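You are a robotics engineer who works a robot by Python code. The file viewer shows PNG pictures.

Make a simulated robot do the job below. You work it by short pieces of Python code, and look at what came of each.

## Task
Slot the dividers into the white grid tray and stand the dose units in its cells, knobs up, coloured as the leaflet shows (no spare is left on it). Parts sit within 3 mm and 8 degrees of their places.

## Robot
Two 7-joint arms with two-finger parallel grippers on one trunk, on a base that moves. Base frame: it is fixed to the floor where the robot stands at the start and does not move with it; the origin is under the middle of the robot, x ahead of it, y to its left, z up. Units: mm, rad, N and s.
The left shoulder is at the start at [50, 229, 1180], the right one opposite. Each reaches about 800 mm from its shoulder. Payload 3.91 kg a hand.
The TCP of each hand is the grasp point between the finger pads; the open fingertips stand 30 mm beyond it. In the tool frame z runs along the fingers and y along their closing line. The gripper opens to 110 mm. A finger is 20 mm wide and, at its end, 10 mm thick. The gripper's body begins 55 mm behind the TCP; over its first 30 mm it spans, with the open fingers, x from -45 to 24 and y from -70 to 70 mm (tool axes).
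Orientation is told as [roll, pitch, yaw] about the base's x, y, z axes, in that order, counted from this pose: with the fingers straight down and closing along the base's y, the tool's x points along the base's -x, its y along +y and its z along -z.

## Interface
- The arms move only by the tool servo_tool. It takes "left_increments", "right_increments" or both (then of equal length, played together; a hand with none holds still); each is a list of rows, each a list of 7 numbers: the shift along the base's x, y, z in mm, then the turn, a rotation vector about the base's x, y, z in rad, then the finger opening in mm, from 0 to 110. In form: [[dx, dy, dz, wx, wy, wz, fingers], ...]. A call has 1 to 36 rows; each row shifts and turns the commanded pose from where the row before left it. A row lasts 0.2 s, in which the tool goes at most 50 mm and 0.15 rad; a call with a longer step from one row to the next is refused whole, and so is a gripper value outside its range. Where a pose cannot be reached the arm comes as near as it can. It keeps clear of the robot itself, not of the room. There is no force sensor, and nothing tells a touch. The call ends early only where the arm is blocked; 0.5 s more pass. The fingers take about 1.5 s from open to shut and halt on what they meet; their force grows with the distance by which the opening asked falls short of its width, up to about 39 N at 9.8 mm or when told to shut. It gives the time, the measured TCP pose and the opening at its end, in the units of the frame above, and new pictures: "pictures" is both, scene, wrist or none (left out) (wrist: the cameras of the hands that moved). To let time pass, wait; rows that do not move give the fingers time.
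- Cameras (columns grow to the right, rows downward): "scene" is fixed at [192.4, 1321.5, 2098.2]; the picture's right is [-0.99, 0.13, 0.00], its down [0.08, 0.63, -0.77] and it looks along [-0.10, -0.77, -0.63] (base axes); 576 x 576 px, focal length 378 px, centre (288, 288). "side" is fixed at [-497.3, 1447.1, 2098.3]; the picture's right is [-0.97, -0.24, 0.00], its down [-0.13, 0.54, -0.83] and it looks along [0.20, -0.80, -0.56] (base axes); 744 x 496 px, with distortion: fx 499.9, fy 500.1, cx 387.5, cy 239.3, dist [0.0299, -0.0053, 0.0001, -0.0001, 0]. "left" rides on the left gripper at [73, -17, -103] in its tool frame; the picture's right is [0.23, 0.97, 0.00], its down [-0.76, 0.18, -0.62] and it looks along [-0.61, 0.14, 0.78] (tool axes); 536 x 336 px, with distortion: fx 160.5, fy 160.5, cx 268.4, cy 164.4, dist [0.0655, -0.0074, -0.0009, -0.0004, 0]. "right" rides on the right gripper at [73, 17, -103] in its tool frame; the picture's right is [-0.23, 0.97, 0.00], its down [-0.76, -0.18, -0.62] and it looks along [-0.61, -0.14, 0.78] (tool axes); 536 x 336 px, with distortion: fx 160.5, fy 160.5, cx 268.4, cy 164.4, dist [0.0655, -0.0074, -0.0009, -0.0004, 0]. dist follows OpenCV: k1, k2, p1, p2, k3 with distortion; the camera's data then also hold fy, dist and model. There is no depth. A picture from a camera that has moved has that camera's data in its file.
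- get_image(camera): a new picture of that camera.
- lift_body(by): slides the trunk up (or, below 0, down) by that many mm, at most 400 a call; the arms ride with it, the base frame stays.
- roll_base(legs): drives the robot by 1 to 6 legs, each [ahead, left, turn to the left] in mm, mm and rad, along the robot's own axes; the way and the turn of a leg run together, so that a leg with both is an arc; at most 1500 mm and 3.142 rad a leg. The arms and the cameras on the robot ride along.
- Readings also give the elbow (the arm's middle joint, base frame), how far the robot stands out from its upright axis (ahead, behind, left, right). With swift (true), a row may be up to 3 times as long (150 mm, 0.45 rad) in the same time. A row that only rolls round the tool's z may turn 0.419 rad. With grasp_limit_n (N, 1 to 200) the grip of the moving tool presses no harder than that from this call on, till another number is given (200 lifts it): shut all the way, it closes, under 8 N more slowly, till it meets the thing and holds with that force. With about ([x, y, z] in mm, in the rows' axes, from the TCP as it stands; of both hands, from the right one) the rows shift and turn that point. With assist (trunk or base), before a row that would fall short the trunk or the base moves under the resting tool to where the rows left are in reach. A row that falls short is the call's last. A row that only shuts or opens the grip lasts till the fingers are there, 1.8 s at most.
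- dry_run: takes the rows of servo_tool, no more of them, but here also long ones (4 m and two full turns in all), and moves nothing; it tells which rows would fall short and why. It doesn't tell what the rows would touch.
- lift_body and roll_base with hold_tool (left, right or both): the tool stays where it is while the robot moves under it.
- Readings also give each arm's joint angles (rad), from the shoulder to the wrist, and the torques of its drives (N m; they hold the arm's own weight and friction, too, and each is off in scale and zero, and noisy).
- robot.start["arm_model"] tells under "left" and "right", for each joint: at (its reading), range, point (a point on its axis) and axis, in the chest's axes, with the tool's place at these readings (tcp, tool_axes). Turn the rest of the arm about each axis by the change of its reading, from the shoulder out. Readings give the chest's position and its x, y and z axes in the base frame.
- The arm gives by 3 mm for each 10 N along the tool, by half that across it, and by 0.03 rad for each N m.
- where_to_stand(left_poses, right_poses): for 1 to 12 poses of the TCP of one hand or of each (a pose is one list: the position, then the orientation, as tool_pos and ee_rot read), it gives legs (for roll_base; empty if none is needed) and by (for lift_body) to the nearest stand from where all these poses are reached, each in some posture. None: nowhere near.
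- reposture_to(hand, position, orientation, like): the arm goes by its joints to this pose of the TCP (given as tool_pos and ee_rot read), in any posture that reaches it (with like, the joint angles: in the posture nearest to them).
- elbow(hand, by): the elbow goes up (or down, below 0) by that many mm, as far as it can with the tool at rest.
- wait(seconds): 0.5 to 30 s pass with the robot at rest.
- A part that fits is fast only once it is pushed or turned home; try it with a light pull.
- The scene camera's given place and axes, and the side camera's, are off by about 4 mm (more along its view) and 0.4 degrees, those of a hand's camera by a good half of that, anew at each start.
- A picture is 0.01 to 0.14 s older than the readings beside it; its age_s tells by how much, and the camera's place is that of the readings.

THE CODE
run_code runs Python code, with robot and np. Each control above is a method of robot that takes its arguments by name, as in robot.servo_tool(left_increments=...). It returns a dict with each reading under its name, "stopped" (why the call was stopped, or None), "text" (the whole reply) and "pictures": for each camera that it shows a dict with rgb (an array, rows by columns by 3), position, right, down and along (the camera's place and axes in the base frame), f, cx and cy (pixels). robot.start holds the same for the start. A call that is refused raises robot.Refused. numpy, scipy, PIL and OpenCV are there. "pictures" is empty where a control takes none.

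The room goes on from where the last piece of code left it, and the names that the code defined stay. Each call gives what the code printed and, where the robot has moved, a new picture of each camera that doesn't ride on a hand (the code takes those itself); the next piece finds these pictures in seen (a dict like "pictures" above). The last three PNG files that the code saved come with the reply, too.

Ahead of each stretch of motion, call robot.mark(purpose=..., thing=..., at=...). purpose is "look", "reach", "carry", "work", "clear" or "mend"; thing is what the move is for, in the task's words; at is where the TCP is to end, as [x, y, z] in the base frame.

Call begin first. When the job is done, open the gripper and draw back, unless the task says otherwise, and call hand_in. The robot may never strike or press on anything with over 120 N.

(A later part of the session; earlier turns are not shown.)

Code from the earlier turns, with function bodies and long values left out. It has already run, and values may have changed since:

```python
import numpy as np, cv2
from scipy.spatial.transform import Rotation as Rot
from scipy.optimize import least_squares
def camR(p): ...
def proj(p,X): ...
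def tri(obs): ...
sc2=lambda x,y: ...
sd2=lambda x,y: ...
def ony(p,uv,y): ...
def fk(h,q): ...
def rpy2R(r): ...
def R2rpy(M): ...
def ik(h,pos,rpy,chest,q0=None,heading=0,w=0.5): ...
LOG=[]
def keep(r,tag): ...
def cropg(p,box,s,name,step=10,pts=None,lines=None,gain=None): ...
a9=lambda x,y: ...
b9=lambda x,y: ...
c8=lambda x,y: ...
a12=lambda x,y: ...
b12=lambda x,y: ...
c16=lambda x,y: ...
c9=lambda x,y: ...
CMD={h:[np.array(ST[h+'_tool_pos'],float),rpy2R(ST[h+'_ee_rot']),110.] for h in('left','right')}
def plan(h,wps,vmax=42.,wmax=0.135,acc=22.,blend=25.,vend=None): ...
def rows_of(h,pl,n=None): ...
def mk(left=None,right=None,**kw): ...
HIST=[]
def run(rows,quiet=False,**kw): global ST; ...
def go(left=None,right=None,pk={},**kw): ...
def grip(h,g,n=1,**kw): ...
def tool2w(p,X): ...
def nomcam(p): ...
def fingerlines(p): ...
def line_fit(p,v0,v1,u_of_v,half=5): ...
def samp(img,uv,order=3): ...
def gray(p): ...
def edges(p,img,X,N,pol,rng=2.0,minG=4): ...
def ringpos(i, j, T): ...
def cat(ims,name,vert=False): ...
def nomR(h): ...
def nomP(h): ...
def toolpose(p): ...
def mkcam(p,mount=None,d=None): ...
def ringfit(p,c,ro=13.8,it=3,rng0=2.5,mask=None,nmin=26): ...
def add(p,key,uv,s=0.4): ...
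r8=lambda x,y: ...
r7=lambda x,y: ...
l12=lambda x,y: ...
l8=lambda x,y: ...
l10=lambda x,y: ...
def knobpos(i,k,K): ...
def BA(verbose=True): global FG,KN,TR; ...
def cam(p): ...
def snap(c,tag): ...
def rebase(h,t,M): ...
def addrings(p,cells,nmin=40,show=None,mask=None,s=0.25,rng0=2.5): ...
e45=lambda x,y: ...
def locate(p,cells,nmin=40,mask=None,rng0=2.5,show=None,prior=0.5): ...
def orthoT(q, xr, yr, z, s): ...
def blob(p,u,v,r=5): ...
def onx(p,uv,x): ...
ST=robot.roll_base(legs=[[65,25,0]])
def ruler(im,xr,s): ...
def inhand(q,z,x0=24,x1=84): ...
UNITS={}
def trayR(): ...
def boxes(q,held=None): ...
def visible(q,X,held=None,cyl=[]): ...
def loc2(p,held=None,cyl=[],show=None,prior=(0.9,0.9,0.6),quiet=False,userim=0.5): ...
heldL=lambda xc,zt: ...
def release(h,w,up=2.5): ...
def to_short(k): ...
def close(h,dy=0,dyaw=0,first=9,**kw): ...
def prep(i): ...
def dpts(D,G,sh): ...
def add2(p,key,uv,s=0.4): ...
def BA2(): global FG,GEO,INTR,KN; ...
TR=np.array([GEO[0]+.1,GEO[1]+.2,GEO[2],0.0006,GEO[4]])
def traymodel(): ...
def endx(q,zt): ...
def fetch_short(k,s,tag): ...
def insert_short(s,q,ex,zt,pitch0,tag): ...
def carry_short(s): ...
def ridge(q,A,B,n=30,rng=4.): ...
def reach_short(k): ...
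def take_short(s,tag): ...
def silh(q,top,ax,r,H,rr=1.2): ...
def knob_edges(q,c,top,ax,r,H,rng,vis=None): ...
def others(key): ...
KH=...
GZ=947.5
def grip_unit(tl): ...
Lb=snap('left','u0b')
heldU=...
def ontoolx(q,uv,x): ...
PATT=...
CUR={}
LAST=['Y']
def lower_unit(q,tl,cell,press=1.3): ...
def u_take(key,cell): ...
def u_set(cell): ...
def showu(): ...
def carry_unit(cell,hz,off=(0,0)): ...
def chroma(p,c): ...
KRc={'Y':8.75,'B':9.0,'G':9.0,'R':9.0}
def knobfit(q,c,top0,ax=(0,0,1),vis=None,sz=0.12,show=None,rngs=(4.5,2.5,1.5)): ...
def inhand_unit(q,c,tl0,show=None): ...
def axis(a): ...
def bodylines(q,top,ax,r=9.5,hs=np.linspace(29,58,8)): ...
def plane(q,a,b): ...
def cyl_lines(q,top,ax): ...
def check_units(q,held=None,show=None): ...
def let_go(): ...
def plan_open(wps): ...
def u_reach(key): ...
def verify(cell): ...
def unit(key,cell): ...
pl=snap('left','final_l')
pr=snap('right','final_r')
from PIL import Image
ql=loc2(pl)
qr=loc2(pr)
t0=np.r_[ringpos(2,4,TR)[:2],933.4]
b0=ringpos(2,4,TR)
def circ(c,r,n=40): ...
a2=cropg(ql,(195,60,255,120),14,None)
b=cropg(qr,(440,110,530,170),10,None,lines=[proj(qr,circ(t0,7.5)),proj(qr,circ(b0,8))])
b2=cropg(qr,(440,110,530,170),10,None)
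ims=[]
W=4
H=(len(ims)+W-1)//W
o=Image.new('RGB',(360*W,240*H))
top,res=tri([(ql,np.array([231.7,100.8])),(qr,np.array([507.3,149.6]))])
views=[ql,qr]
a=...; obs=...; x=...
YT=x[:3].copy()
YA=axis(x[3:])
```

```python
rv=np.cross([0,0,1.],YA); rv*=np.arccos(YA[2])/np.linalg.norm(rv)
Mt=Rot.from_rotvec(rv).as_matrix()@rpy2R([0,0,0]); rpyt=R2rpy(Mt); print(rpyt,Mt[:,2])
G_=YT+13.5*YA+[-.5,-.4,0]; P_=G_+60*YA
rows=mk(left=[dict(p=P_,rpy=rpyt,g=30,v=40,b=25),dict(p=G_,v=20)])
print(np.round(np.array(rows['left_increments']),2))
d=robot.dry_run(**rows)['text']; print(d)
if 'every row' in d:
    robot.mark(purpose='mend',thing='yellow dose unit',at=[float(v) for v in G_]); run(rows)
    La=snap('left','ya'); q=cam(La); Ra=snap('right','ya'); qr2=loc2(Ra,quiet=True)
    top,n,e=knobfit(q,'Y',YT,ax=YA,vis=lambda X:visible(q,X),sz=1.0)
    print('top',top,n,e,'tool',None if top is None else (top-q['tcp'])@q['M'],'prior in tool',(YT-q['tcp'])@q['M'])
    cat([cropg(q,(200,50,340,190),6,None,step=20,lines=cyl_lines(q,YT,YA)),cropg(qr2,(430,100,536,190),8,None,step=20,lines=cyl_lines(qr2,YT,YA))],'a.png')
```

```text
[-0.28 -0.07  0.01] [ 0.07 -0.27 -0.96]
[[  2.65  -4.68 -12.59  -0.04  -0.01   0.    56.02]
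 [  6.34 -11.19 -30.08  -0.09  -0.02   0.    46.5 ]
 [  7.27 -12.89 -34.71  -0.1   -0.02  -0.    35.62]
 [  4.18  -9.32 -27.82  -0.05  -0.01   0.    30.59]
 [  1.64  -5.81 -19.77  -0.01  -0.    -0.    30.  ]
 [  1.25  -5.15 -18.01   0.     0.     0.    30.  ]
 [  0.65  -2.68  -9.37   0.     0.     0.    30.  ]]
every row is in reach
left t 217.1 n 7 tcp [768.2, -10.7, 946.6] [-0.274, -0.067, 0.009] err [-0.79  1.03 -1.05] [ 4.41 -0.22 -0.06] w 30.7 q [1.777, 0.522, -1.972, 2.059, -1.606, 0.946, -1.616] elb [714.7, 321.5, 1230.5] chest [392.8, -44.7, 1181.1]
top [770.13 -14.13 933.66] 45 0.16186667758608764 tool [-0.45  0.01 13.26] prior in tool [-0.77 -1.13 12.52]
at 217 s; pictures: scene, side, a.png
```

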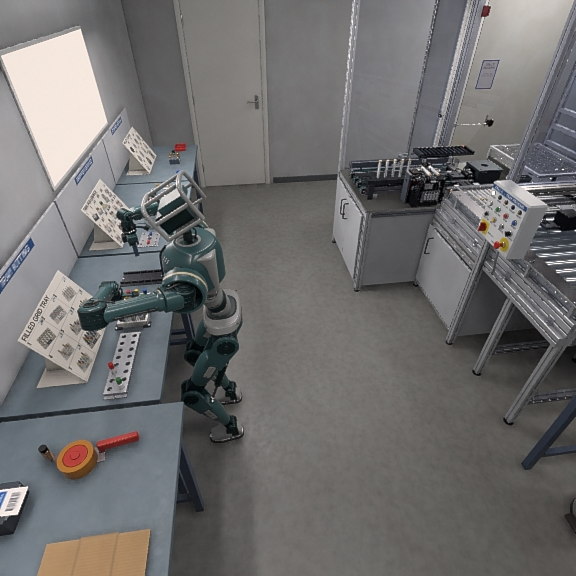

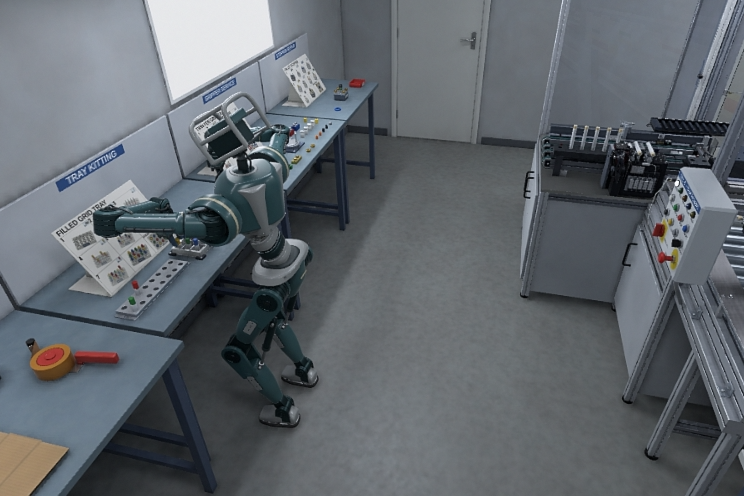

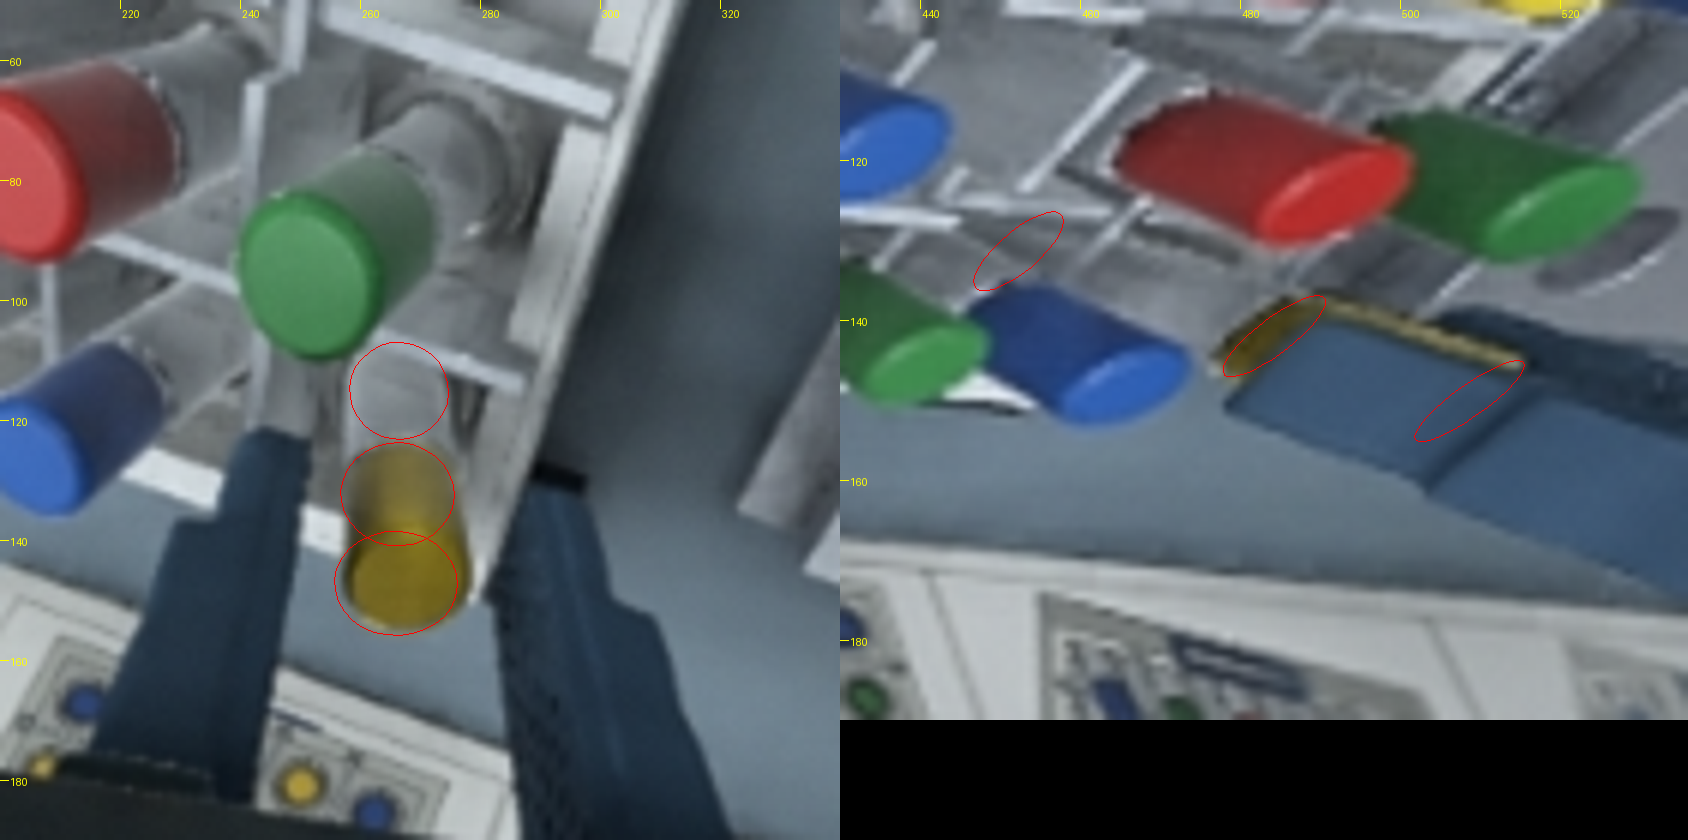

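```python
tl=(top-q['tcp'])@q['M']
run({'left_increments':[[0,0,0,0,0,0,9]]})
if 15<ST['left_grip_width']<18.5:
    Lb=snap('left','yb'); t1=inhand_unit(cam(Lb),'Y',[tl[0],0,13.0]); print('inhand',t1)
    t1=tl if t1 is None else t1
    t=ringpos(2,4,TR)[:2]+[t1[0]-.6,0.3]
    p=CMD['left'][0]
    mid=np.r_[(p[:2]+t)/2,p[2]+7]
    rows=mk(left=[dict(p=mid,rpy=R2rpy(Rot.from_rotvec(rv/2).as_matrix()@rpy2R([0,0,0])),v=22,b=12),dict(p=[t[0],t[1],963.5],rpy=[0,0,0],v=22)])
    print(np.round(np.array(rows['left_increments']),3))
    d=robot.dry_run(**rows)['text']; print(d)
    if 'every row' in d:
        robot.mark(purpose='mend',thing='yellow dose unit',at=[*[float(v) for v in ringpos(2,4,TR)[:2]],946]); run(rows); CUR['t1']=t1; LAST[0]='Y'
        Lc=snap('left','yc'); qc=loc2(Lc,held=heldU,cyl=others(None)); tl=inhand_unit(qc,'Y',t1); print('inhand',t1,tl)
        Rc=snap('right','yc'); qr2=loc2(Rc,quiet=True); tp=W(qc,tl); ax=-qc['M'][:,2]; print(tp,ax,tp-69*ax,ringpos(2,4,TR))
        cat([cropg(qc,(200,50,340,190),6,None,step=20,lines=cyl_lines(qc,tp,ax)),cropg(qr2,(430,100,536,190),8,None,step=20,lines=cyl_lines(qr2,tp,ax)+[proj(qr2,bodylines(qr2,tp,ax)[0][:8]),proj(qr2,bodylines(qr2,tp,ax)[0][8:])])],'a.png')
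        cat([cropg(qc,(200,50,340,190),6,None,step=20),cropg(qr2,(430,100,536,190),8,None,step=20)],'b.png')
```

```text
left t 217.9 n 1 tcp [768.6, -10.5, 946.4] [-0.282, -0.066, 0.007] err [-0.39  1.23 -1.25] [-3.58  0.71 -2.59] w 17.1 q [1.777, 0.524, -1.97, 2.061, -1.606, 0.944, -1.618] elb [714.7, 321.5, 1230.5] chest [392.7, -44.8, 1181.1]
Traceback (most recent call last):
  File "code74", line 4, in <module>
    Lb=snap('left','yb'); t1=inhand_unit(cam(Lb),'Y',[tl[0],0,13.0]); print('inhand',t1)
                             ~~~~~~~~~~~^^^^^^^^^^^^^^^^^^^^^^^^^^^^
  File "code55", line 12, in inhand_unit
    ax=-q['M'][:,2]; top=W(q,tl0); R_=KRc[c]
                         ~^^^^^^^
TypeError: 'int' object is not callable
at 218 s; pictures: scene, side
```

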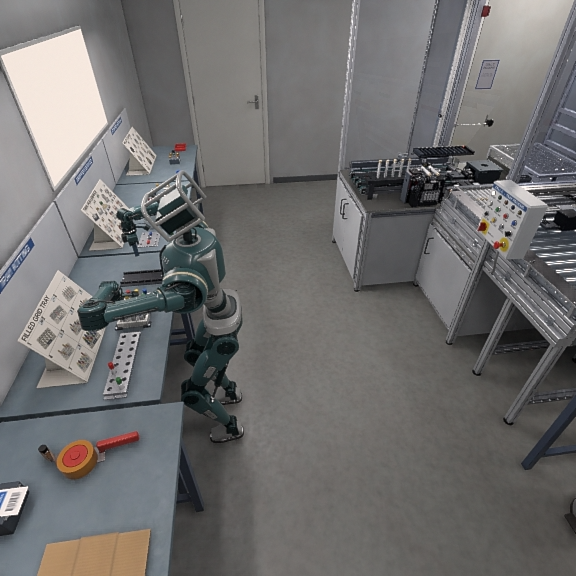

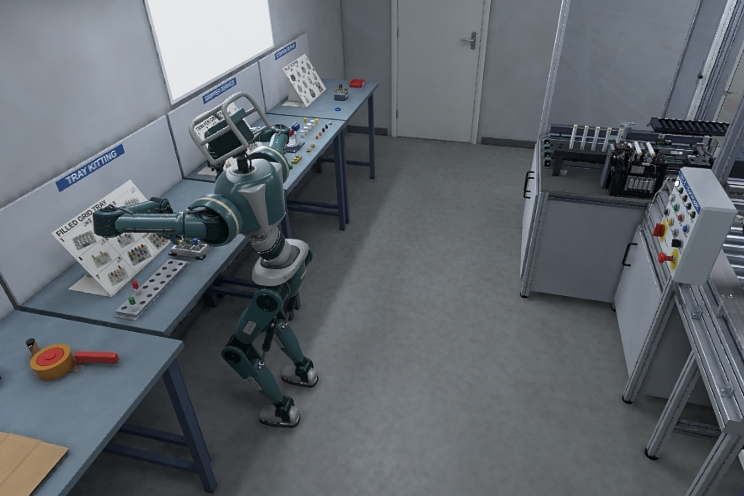

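```python
W=lambda q,x: q['tcp']+q['M']@np.array(x,float)
import dis,types,builtins
def gl(c):
    s={i.argval for i in dis.get_instructions(c) if i.opname=='LOAD_GLOBAL'}
    for k in c.co_consts:
        if isinstance(k,types.CodeType): s|=gl(k)
    return s
seen_=set(); todo=['loc2','inhand_unit','lower_unit','u_set','mk','run','snap','cam','check_units','knobfit','let_go','plan_open','cyl_lines','bodylines','cropg']; vals={}
while todo:
    nme=todo.pop()
    if nme in seen_ or nme not in globals(): continue
    seen_.add(nme); v=globals()[nme]
    if isinstance(v,types.FunctionType) and v.__module__==cam.__module__: todo+=list(gl(v.__code__))
    else: vals[nme]=type(v).__name__
print(vals)
qb=cam(Lb); t1=inhand_unit(qb,'Y',[tl[0],0,13.0]); print('inhand',t1, W(qb,t1), YT)
```

```text
{'np': 'module', 'Image': 'module', 'R0': 'ndarray', 'Rot': 'type', 'CMD': 'dict', 'LAST': 'list', 'robot': 'Robot', 'ST': 'dict', 'HIST': 'list', 'NAME': 'dict', 'KRc': 'dict', 'KH': 'float64', 'least_squares': 'function', 'map_coordinates': 'function', 'spline_filter': 'function', 'gaussian_filter1d': 'function', 'TR': 'ndarray', 'UNITS': 'dict', 'HY': 'float64', 'HX': 'float64', 'DIVS': 'list', 'DP': 'dict', 'MOUNT': 'dict', 'LOG': 'list', 'heldU': 'list', 'PATT': 'dict', 'RIMZ': 'float64', 'KP': 'dict', 'CUR': 'dict'}
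inhand [-0.08 -0.06 13.03] [770.04 -14.65 935.29] [770.39 -15.03 934.7 ]
at 218 s; pictures: none, as the robot has not moved
```

```python
t=ringpos(2,4,TR)[:2]+[t1[0]-.6,0.0]
p=CMD['left'][0]
mid=np.r_[(p[:2]+t)/2,p[2]+7]
rows=mk(left=[dict(p=mid,rpy=R2rpy(Rot.from_rotvec(rv/2).as_matrix()@rpy2R([0,0,0])),v=22,b=12),dict(p=[t[0],t[1],963.5],rpy=[0,0,0],v=22)])
print(np.array(rows['left_increments']))
assert all(abs(r_[6]-9)<1e-6 for r_ in rows['left_increments'])
d=robot.dry_run(**rows)['text']; print(d)
if 'every row' in d:
    robot.mark(purpose='mend',thing='yellow dose unit',at=[*[float(v) for v in ringpos(2,4,TR)[:2]],946]); run(rows); CUR['t1']=t1; LAST[0]='Y'
    Lc=snap('left','yc'); qc=loc2(Lc,held=heldU,cyl=others(None)); tl=inhand_unit(qc,'Y',t1); print('inhand',t1,tl)
    Rc=snap('right','yc'); qr2=loc2(Rc,quiet=True); tp=W(qc,tl); ax=-qc['M'][:,2]; print(tp,ax,tp-69*ax,ringpos(2,4,TR))
    cat([cropg(qc,(200,50,340,190),6,None,step=20,lines=cyl_lines(qc,tp,ax)),cropg(qr2,(430,100,536,190),8,None,step=20,lines=cyl_lines(qr2,tp,ax)+[proj(qr2,bodylines(qr2,tp,ax)[0][:8]),proj(qr2,bodylines(qr2,tp,ax)[0][8:])])],'a.png')
    cat([cropg(qc,(200,50,340,190),6,None,step=20),cropg(qr2,(430,100,536,190),8,None,step=20)],'b.png')
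```

```text
[[ 0.71 -3.69  2.24  0.04  0.01 -0.    9.  ]
 [ 1.08 -5.59  3.41  0.07  0.02 -0.    9.  ]
 [ 1.08 -5.59  3.93  0.07  0.02 -0.    9.  ]
 [ 1.06 -5.47  4.2   0.07  0.02 -0.    9.  ]
 [ 0.52 -2.69  2.06  0.03  0.01  0.    9.  ]]
every row is in reach
left t 219.3 n 5 tcp [773.8, -34.5, 962.9] [0.004, 0.002, 0.004] err [ 0.37  0.26 -0.6 ] [4.   2.01 4.  ] w 17.1 q [1.845, 0.262, -1.955, 1.859, -1.391, 1.21, -1.627] elb [737.3, 246.5, 1254.6] chest [391.9, -46.4, 1181.6]
loc left yc n 192 100 d [-0.31 -0.38  0.21 -0.08  0.01 -0.12] medabs 0.21 tcp [773.3  -35.16 963.36] [4.03 1.18 2.94]
inhand [-0.08 -0.06 13.03] [ 0.02 -0.13 13.12]
[773.27 -35.23 950.23] [ 0. -0.  1.] [773.18 -34.95 881.23] [774.11 -34.76 875.36]
at 219 s; pictures: scene, side, a.png, b.png
```

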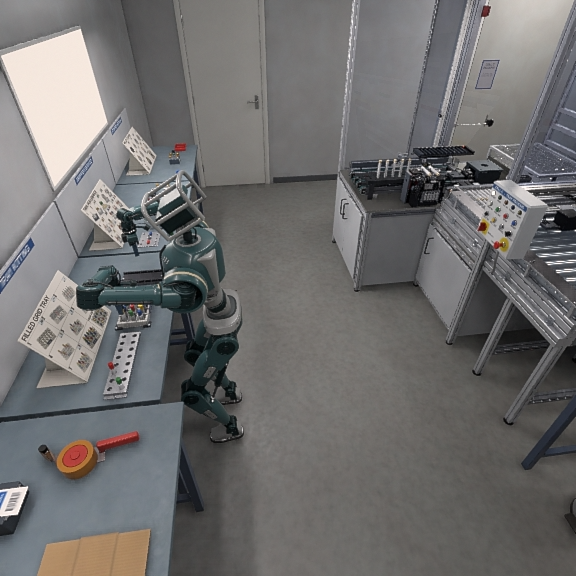

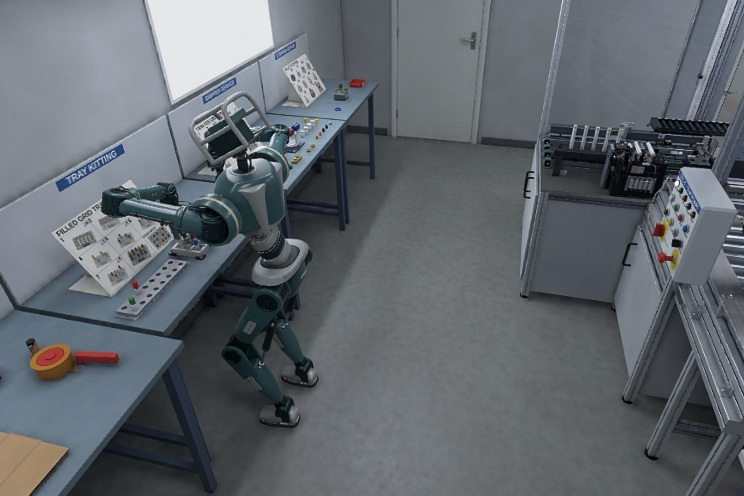

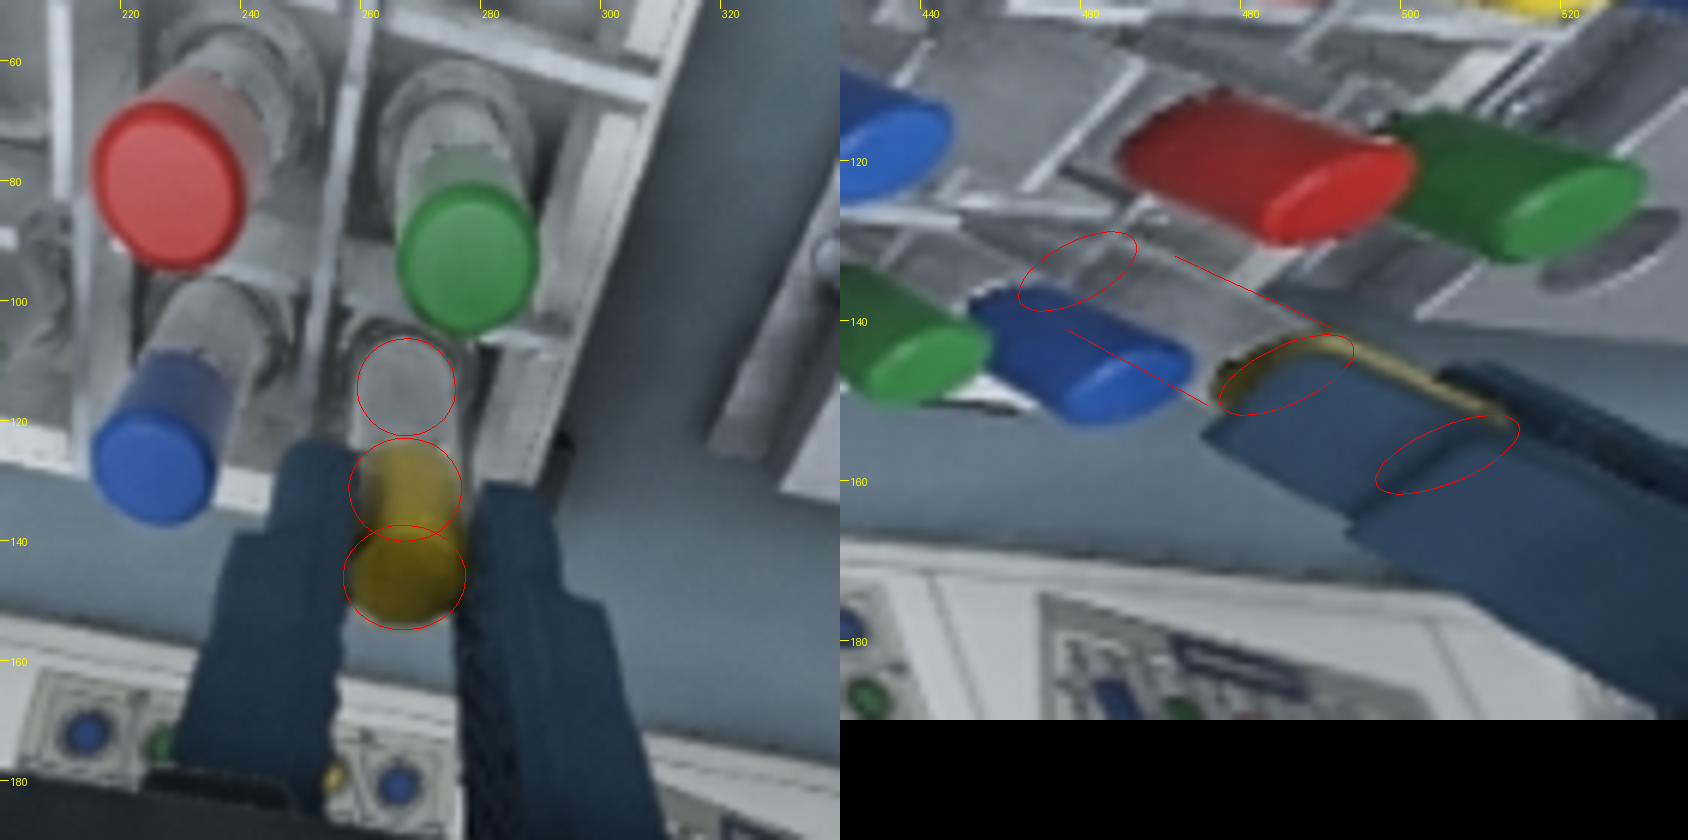

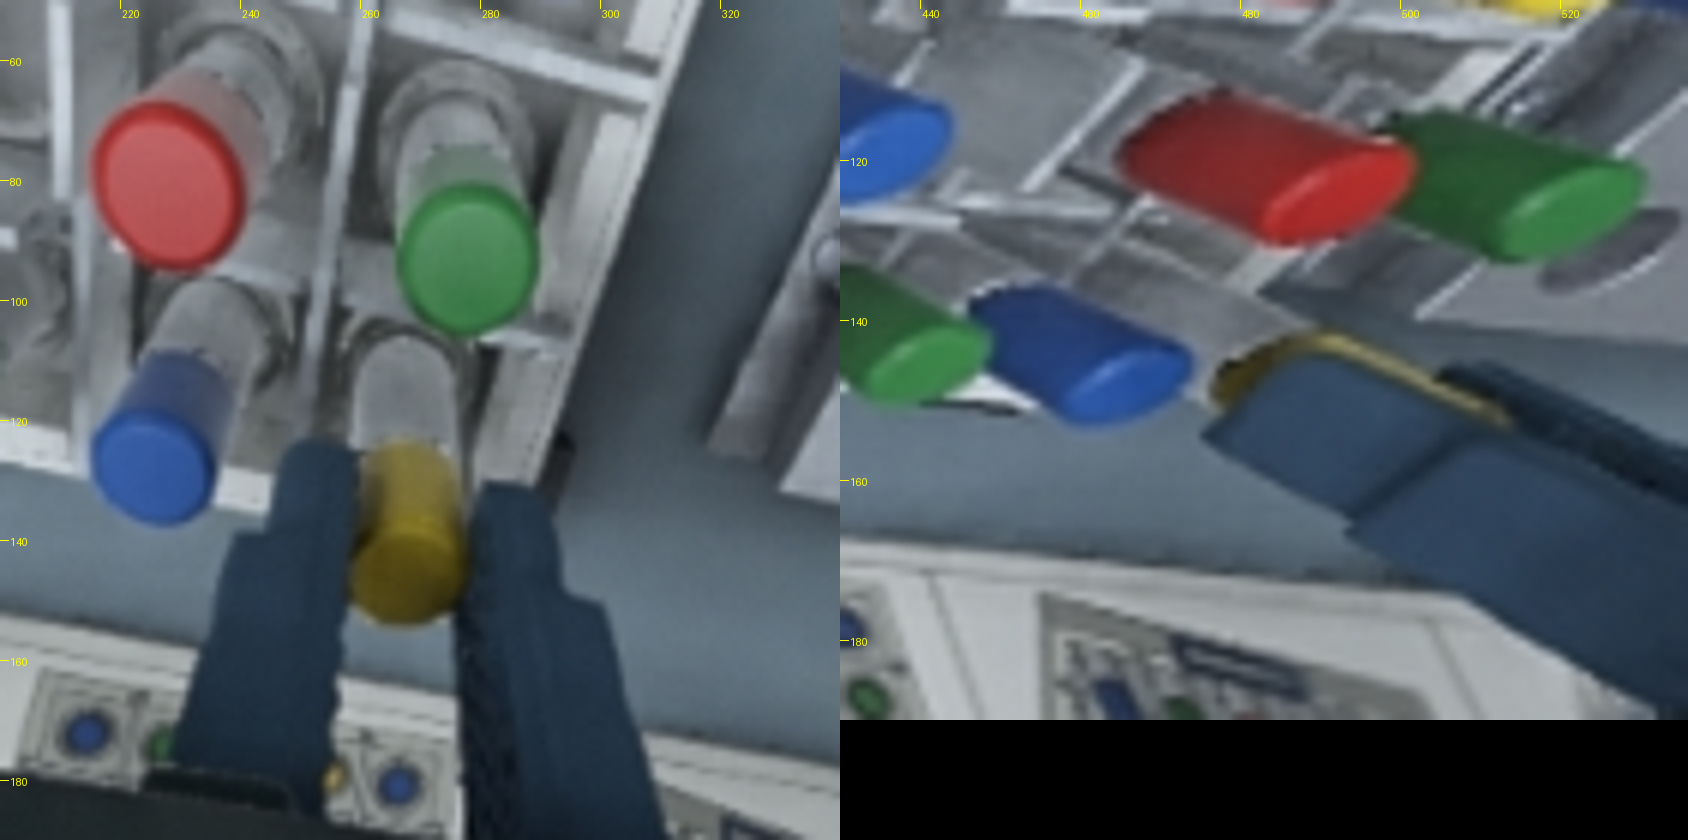

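```python
ims_=[]
for P in (LOG[61],LOG[77],LOG[105],LOG[121],Lc):
    ims_.append(cropg(P,(245,90,290,160),8,None,step=10))
cat(ims_,'a.png')
```

```text
at 219 s; pictures: a.png
```

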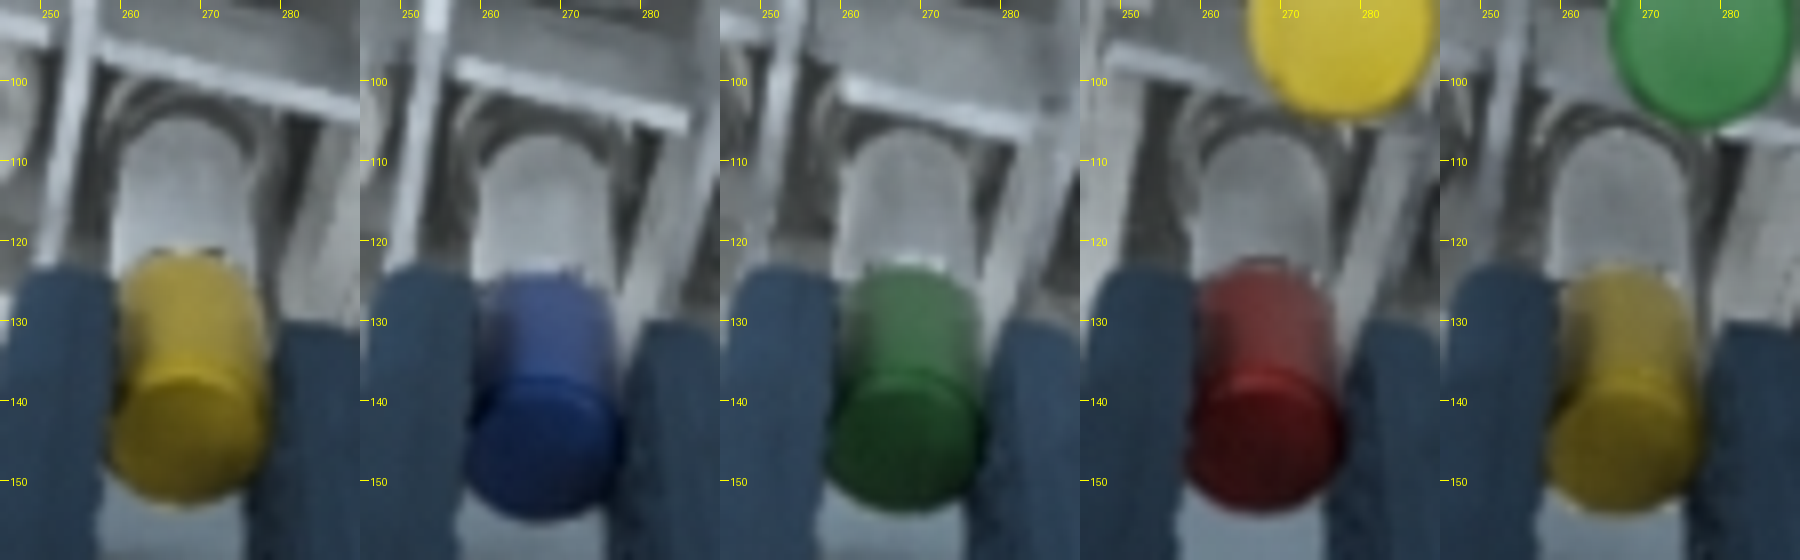

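```python
if lower_unit(qc,tl,(2,4)):
    Ld=snap('left','yd'); qd=loc2(Ld,held=heldU,cyl=others(None)); t2=inhand_unit(qd,'Y',tl)
    top=W(qd,t2); e=top-ringpos(2,4,TR); print('set: top',top,'off',e[:2],'inhand',t2,'err',HIST[-1][3],HIST[-1][4]*1e3,'t',ST['time_s'],ST['stopped'])
    cat([cropg(P,(235,80,300,160),9,None,step=10) for P in (LOG[62],LOG[78],Ld)],'a.png')
```

```text
bottom [773.18 -34.68 881.23] corr [  0.93  -0.08 -18.13]
loc left yd n 173 91 d [-0.21 -0.96  0.1  -0.05  0.01 -0.06] medabs 0.16 tcp [774.8  -34.98 947.96] [2.23 0.14 2.84]
set: top [774.85 -34.95 934.8 ] off [ 0.74 -0.19] inhand [-0.05  0.01 13.16] err [0.44 1.63 3.43] [2. 0. 4.] t 220.5 None
at 220 s; pictures: scene, side, a.png
```

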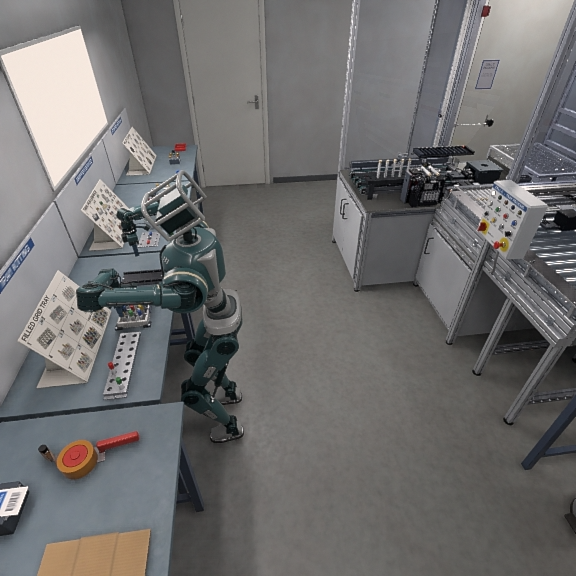

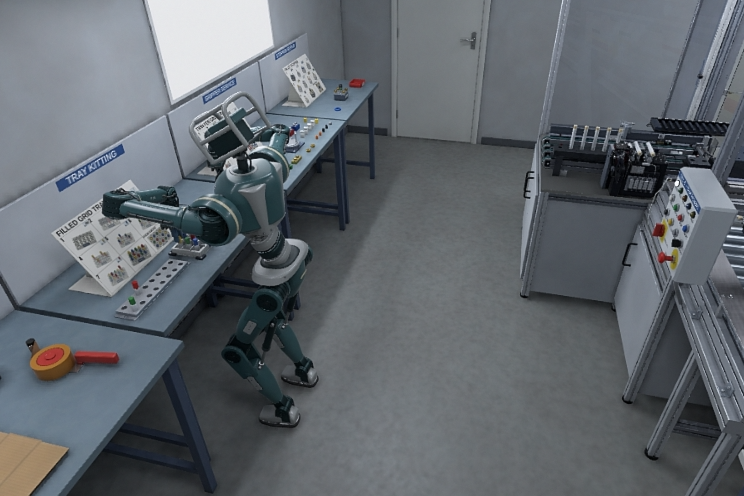

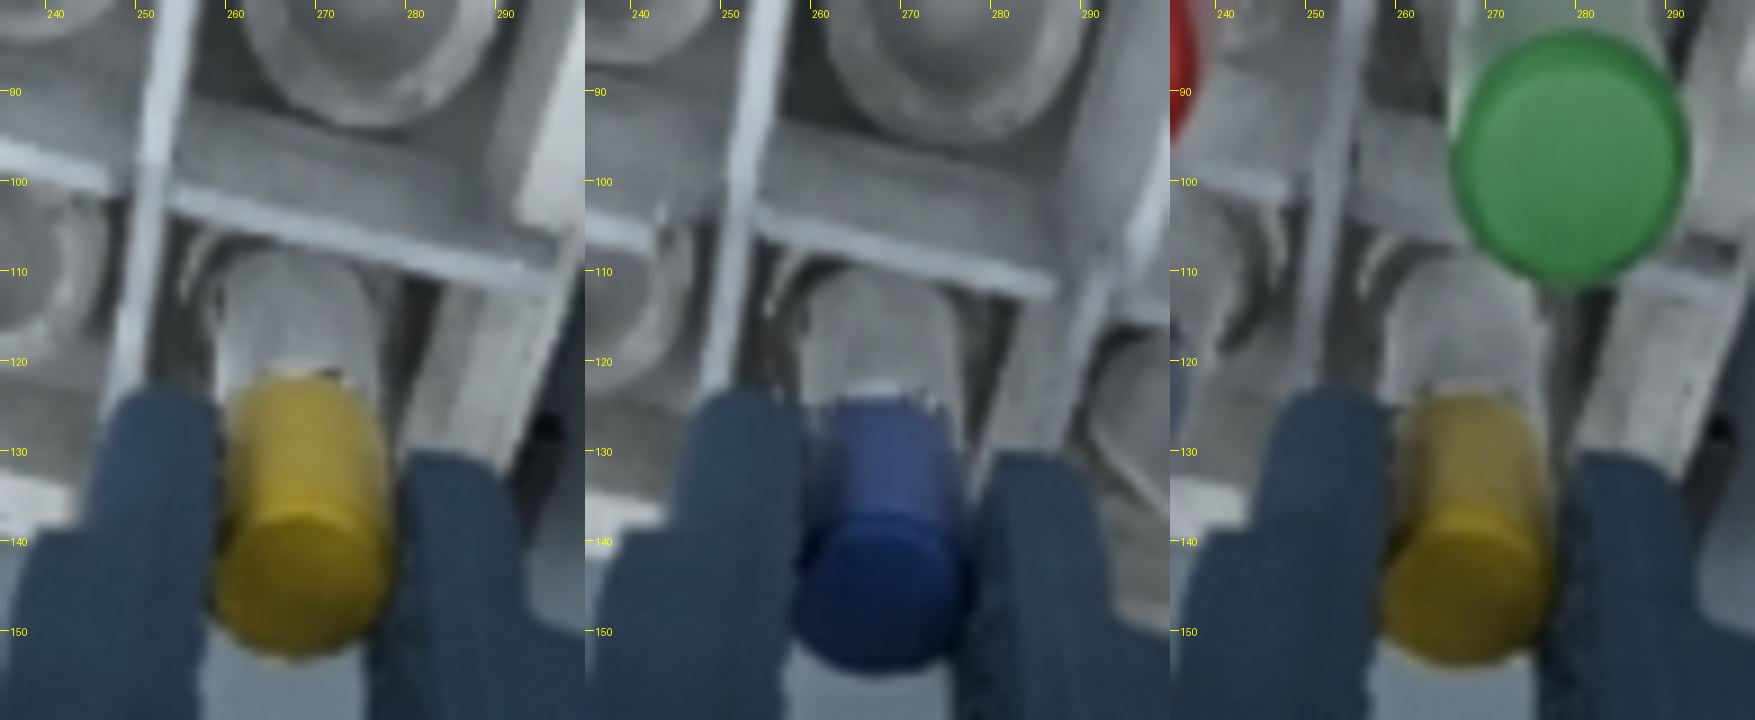

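```python
UNITS[(2,4)]='Y'
x,y=CMD['left'][0][:2]
rows=plan_open([dict(p=[x,y,1000],v=26,b=20), dict(p=[720,20,1100],v=44)])
LL=rows['left_increments']; z=CMD['left'][0][2]; g=27.
for r_ in LL:
    if z>1000: g=min(g+11,60.)
    r_[6]=g; z+=r_[2]
print(np.array(LL)); d=robot.dry_run(**rows)['text']; print(d)
if 'every row' in d and let_go():
    robot.mark(purpose='clear',thing='yellow dose unit',at=[720,20,1100]); run(rows)
    pl=snap('left','final_l2'); pr=snap('right','final_r2'); ql=loc2(pl); qr=loc2(pr)
    for cell in sorted(PATT):
        c=PATT[cell]; t0=np.r_[ringpos(*cell,TR)[:2],933.4]; out=[]
        del UNITS[cell]
        for q in (ql,qr):
            top,n,e=knobfit(q,c,t0,vis=lambda X:visible(q,X)); out.append((None if top is None else np.round((top-t0)[:2],1).tolist(),int(n),round(float(e),2)))
        UNITS[cell]=c; print(cell,c,out)
    cropg(pl,(60,0,300,160),7,'a.png',step=0); cropg(pr,(330,20,536,180),7,'b.png',step=0)
    Image.fromarray(pl['rgb']).resize((1608,1008),Image.LANCZOS).save('fl.png')
```

```text
[[  0.     0.    13.34   0.     0.     0.    27.  ]
 [ -0.05   0.05  24.32   0.     0.     0.    27.  ]
 [ -7.12   7.18  30.01   0.     0.     0.    27.  ]
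 [-17.61  17.76  32.55   0.     0.     0.    38.  ]
 [-15.6   15.74  28.7    0.     0.     0.    49.  ]
 [ -9.88   9.96  18.17   0.     0.     0.    60.  ]
 [ -4.11   4.14   7.55   0.     0.     0.    60.  ]]
every row is in reach
left t 222.9 n 7 tcp [721.1, 20.1, 1099.6] [-0.002, 0.001, 0.001] err [ 1.1  0.1 -0.4] [-2.  1.  1.] w 59.8 q [2.131, 0.506, -1.758, 2.086, -1.096, 1.424, -1.644] elb [683.3, 314.3, 1326.0] chest [392.0, -46.0, 1178.2]
loc left final_l2 n 369 91 d [ 0.52 -0.55 -1.38  0.01 -0.1   0.06] medabs 0.19 tcp [ 721.76   18.65 1099.43] [-1.54 -0.87  0.98]
loc right final_r2 n 258 26 d [ 0.31 -0.03 -0.13 -0.04 -0.03  0.13] medabs 0.18 tcp [ 743.34 -373.68 1048.13] [ -1.81   0.03 352.45]
(0, 0) B [([-0.5, -1.0], 52, 0.2), ([-0.5, 0.4], 54, 0.2)]
(0, 1) G [([0.7, -1.2], 49, 0.25), ([0.7, 0.2], 45, 0.28)]
(0, 2) R [([0.7, -1.0], 51, 0.18), ([0.8, 0.3], 41, 0.17)]
(0, 3) Y [([0.3, -1.5], 49, 0.22), ([0.3, 0.5], 30, 0.1)]
(0, 4) B [([1.1, -0.6], 43, 0.14), (None, 2, 9.0)]
(1, 0) Y [([0.2, -1.0], 53, 0.11), ([0.3, 0.5], 54, 0.1)]
(1, 1) B [([-0.0, -0.9], 54, 0.28), ([0.2, 0.2], 46, 0.15)]
(1, 3) R [([1.1, -0.9], 54, 0.2), ([0.8, -0.2], 54, 0.28)]
(1, 4) G [([0.5, -1.0], 51, 0.2), ([0.3, -0.1], 40, 0.17)]
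(2, 0) R [([0.9, -0.9], 54, 0.2), ([1.1, 0.1], 53, 0.17)]
(2, 1) Y [([0.6, -1.2], 54, 0.18), ([0.8, 0.2], 49, 0.09)]
(2, 2) G [([-0.2, -0.6], 54, 0.29), ([0.1, 0.1], 35, 0.2)]
(2, 3) B [([0.4, -0.5], 54, 0.2), ([0.7, -0.1], 19, 0.17)]
(2, 4) Y [([1.2, -1.1], 25, 0.19), ([1.0, 0.3], 29, 0.11)]
at 223 s; pictures: scene, side, a.png, b.png, fl.png
```

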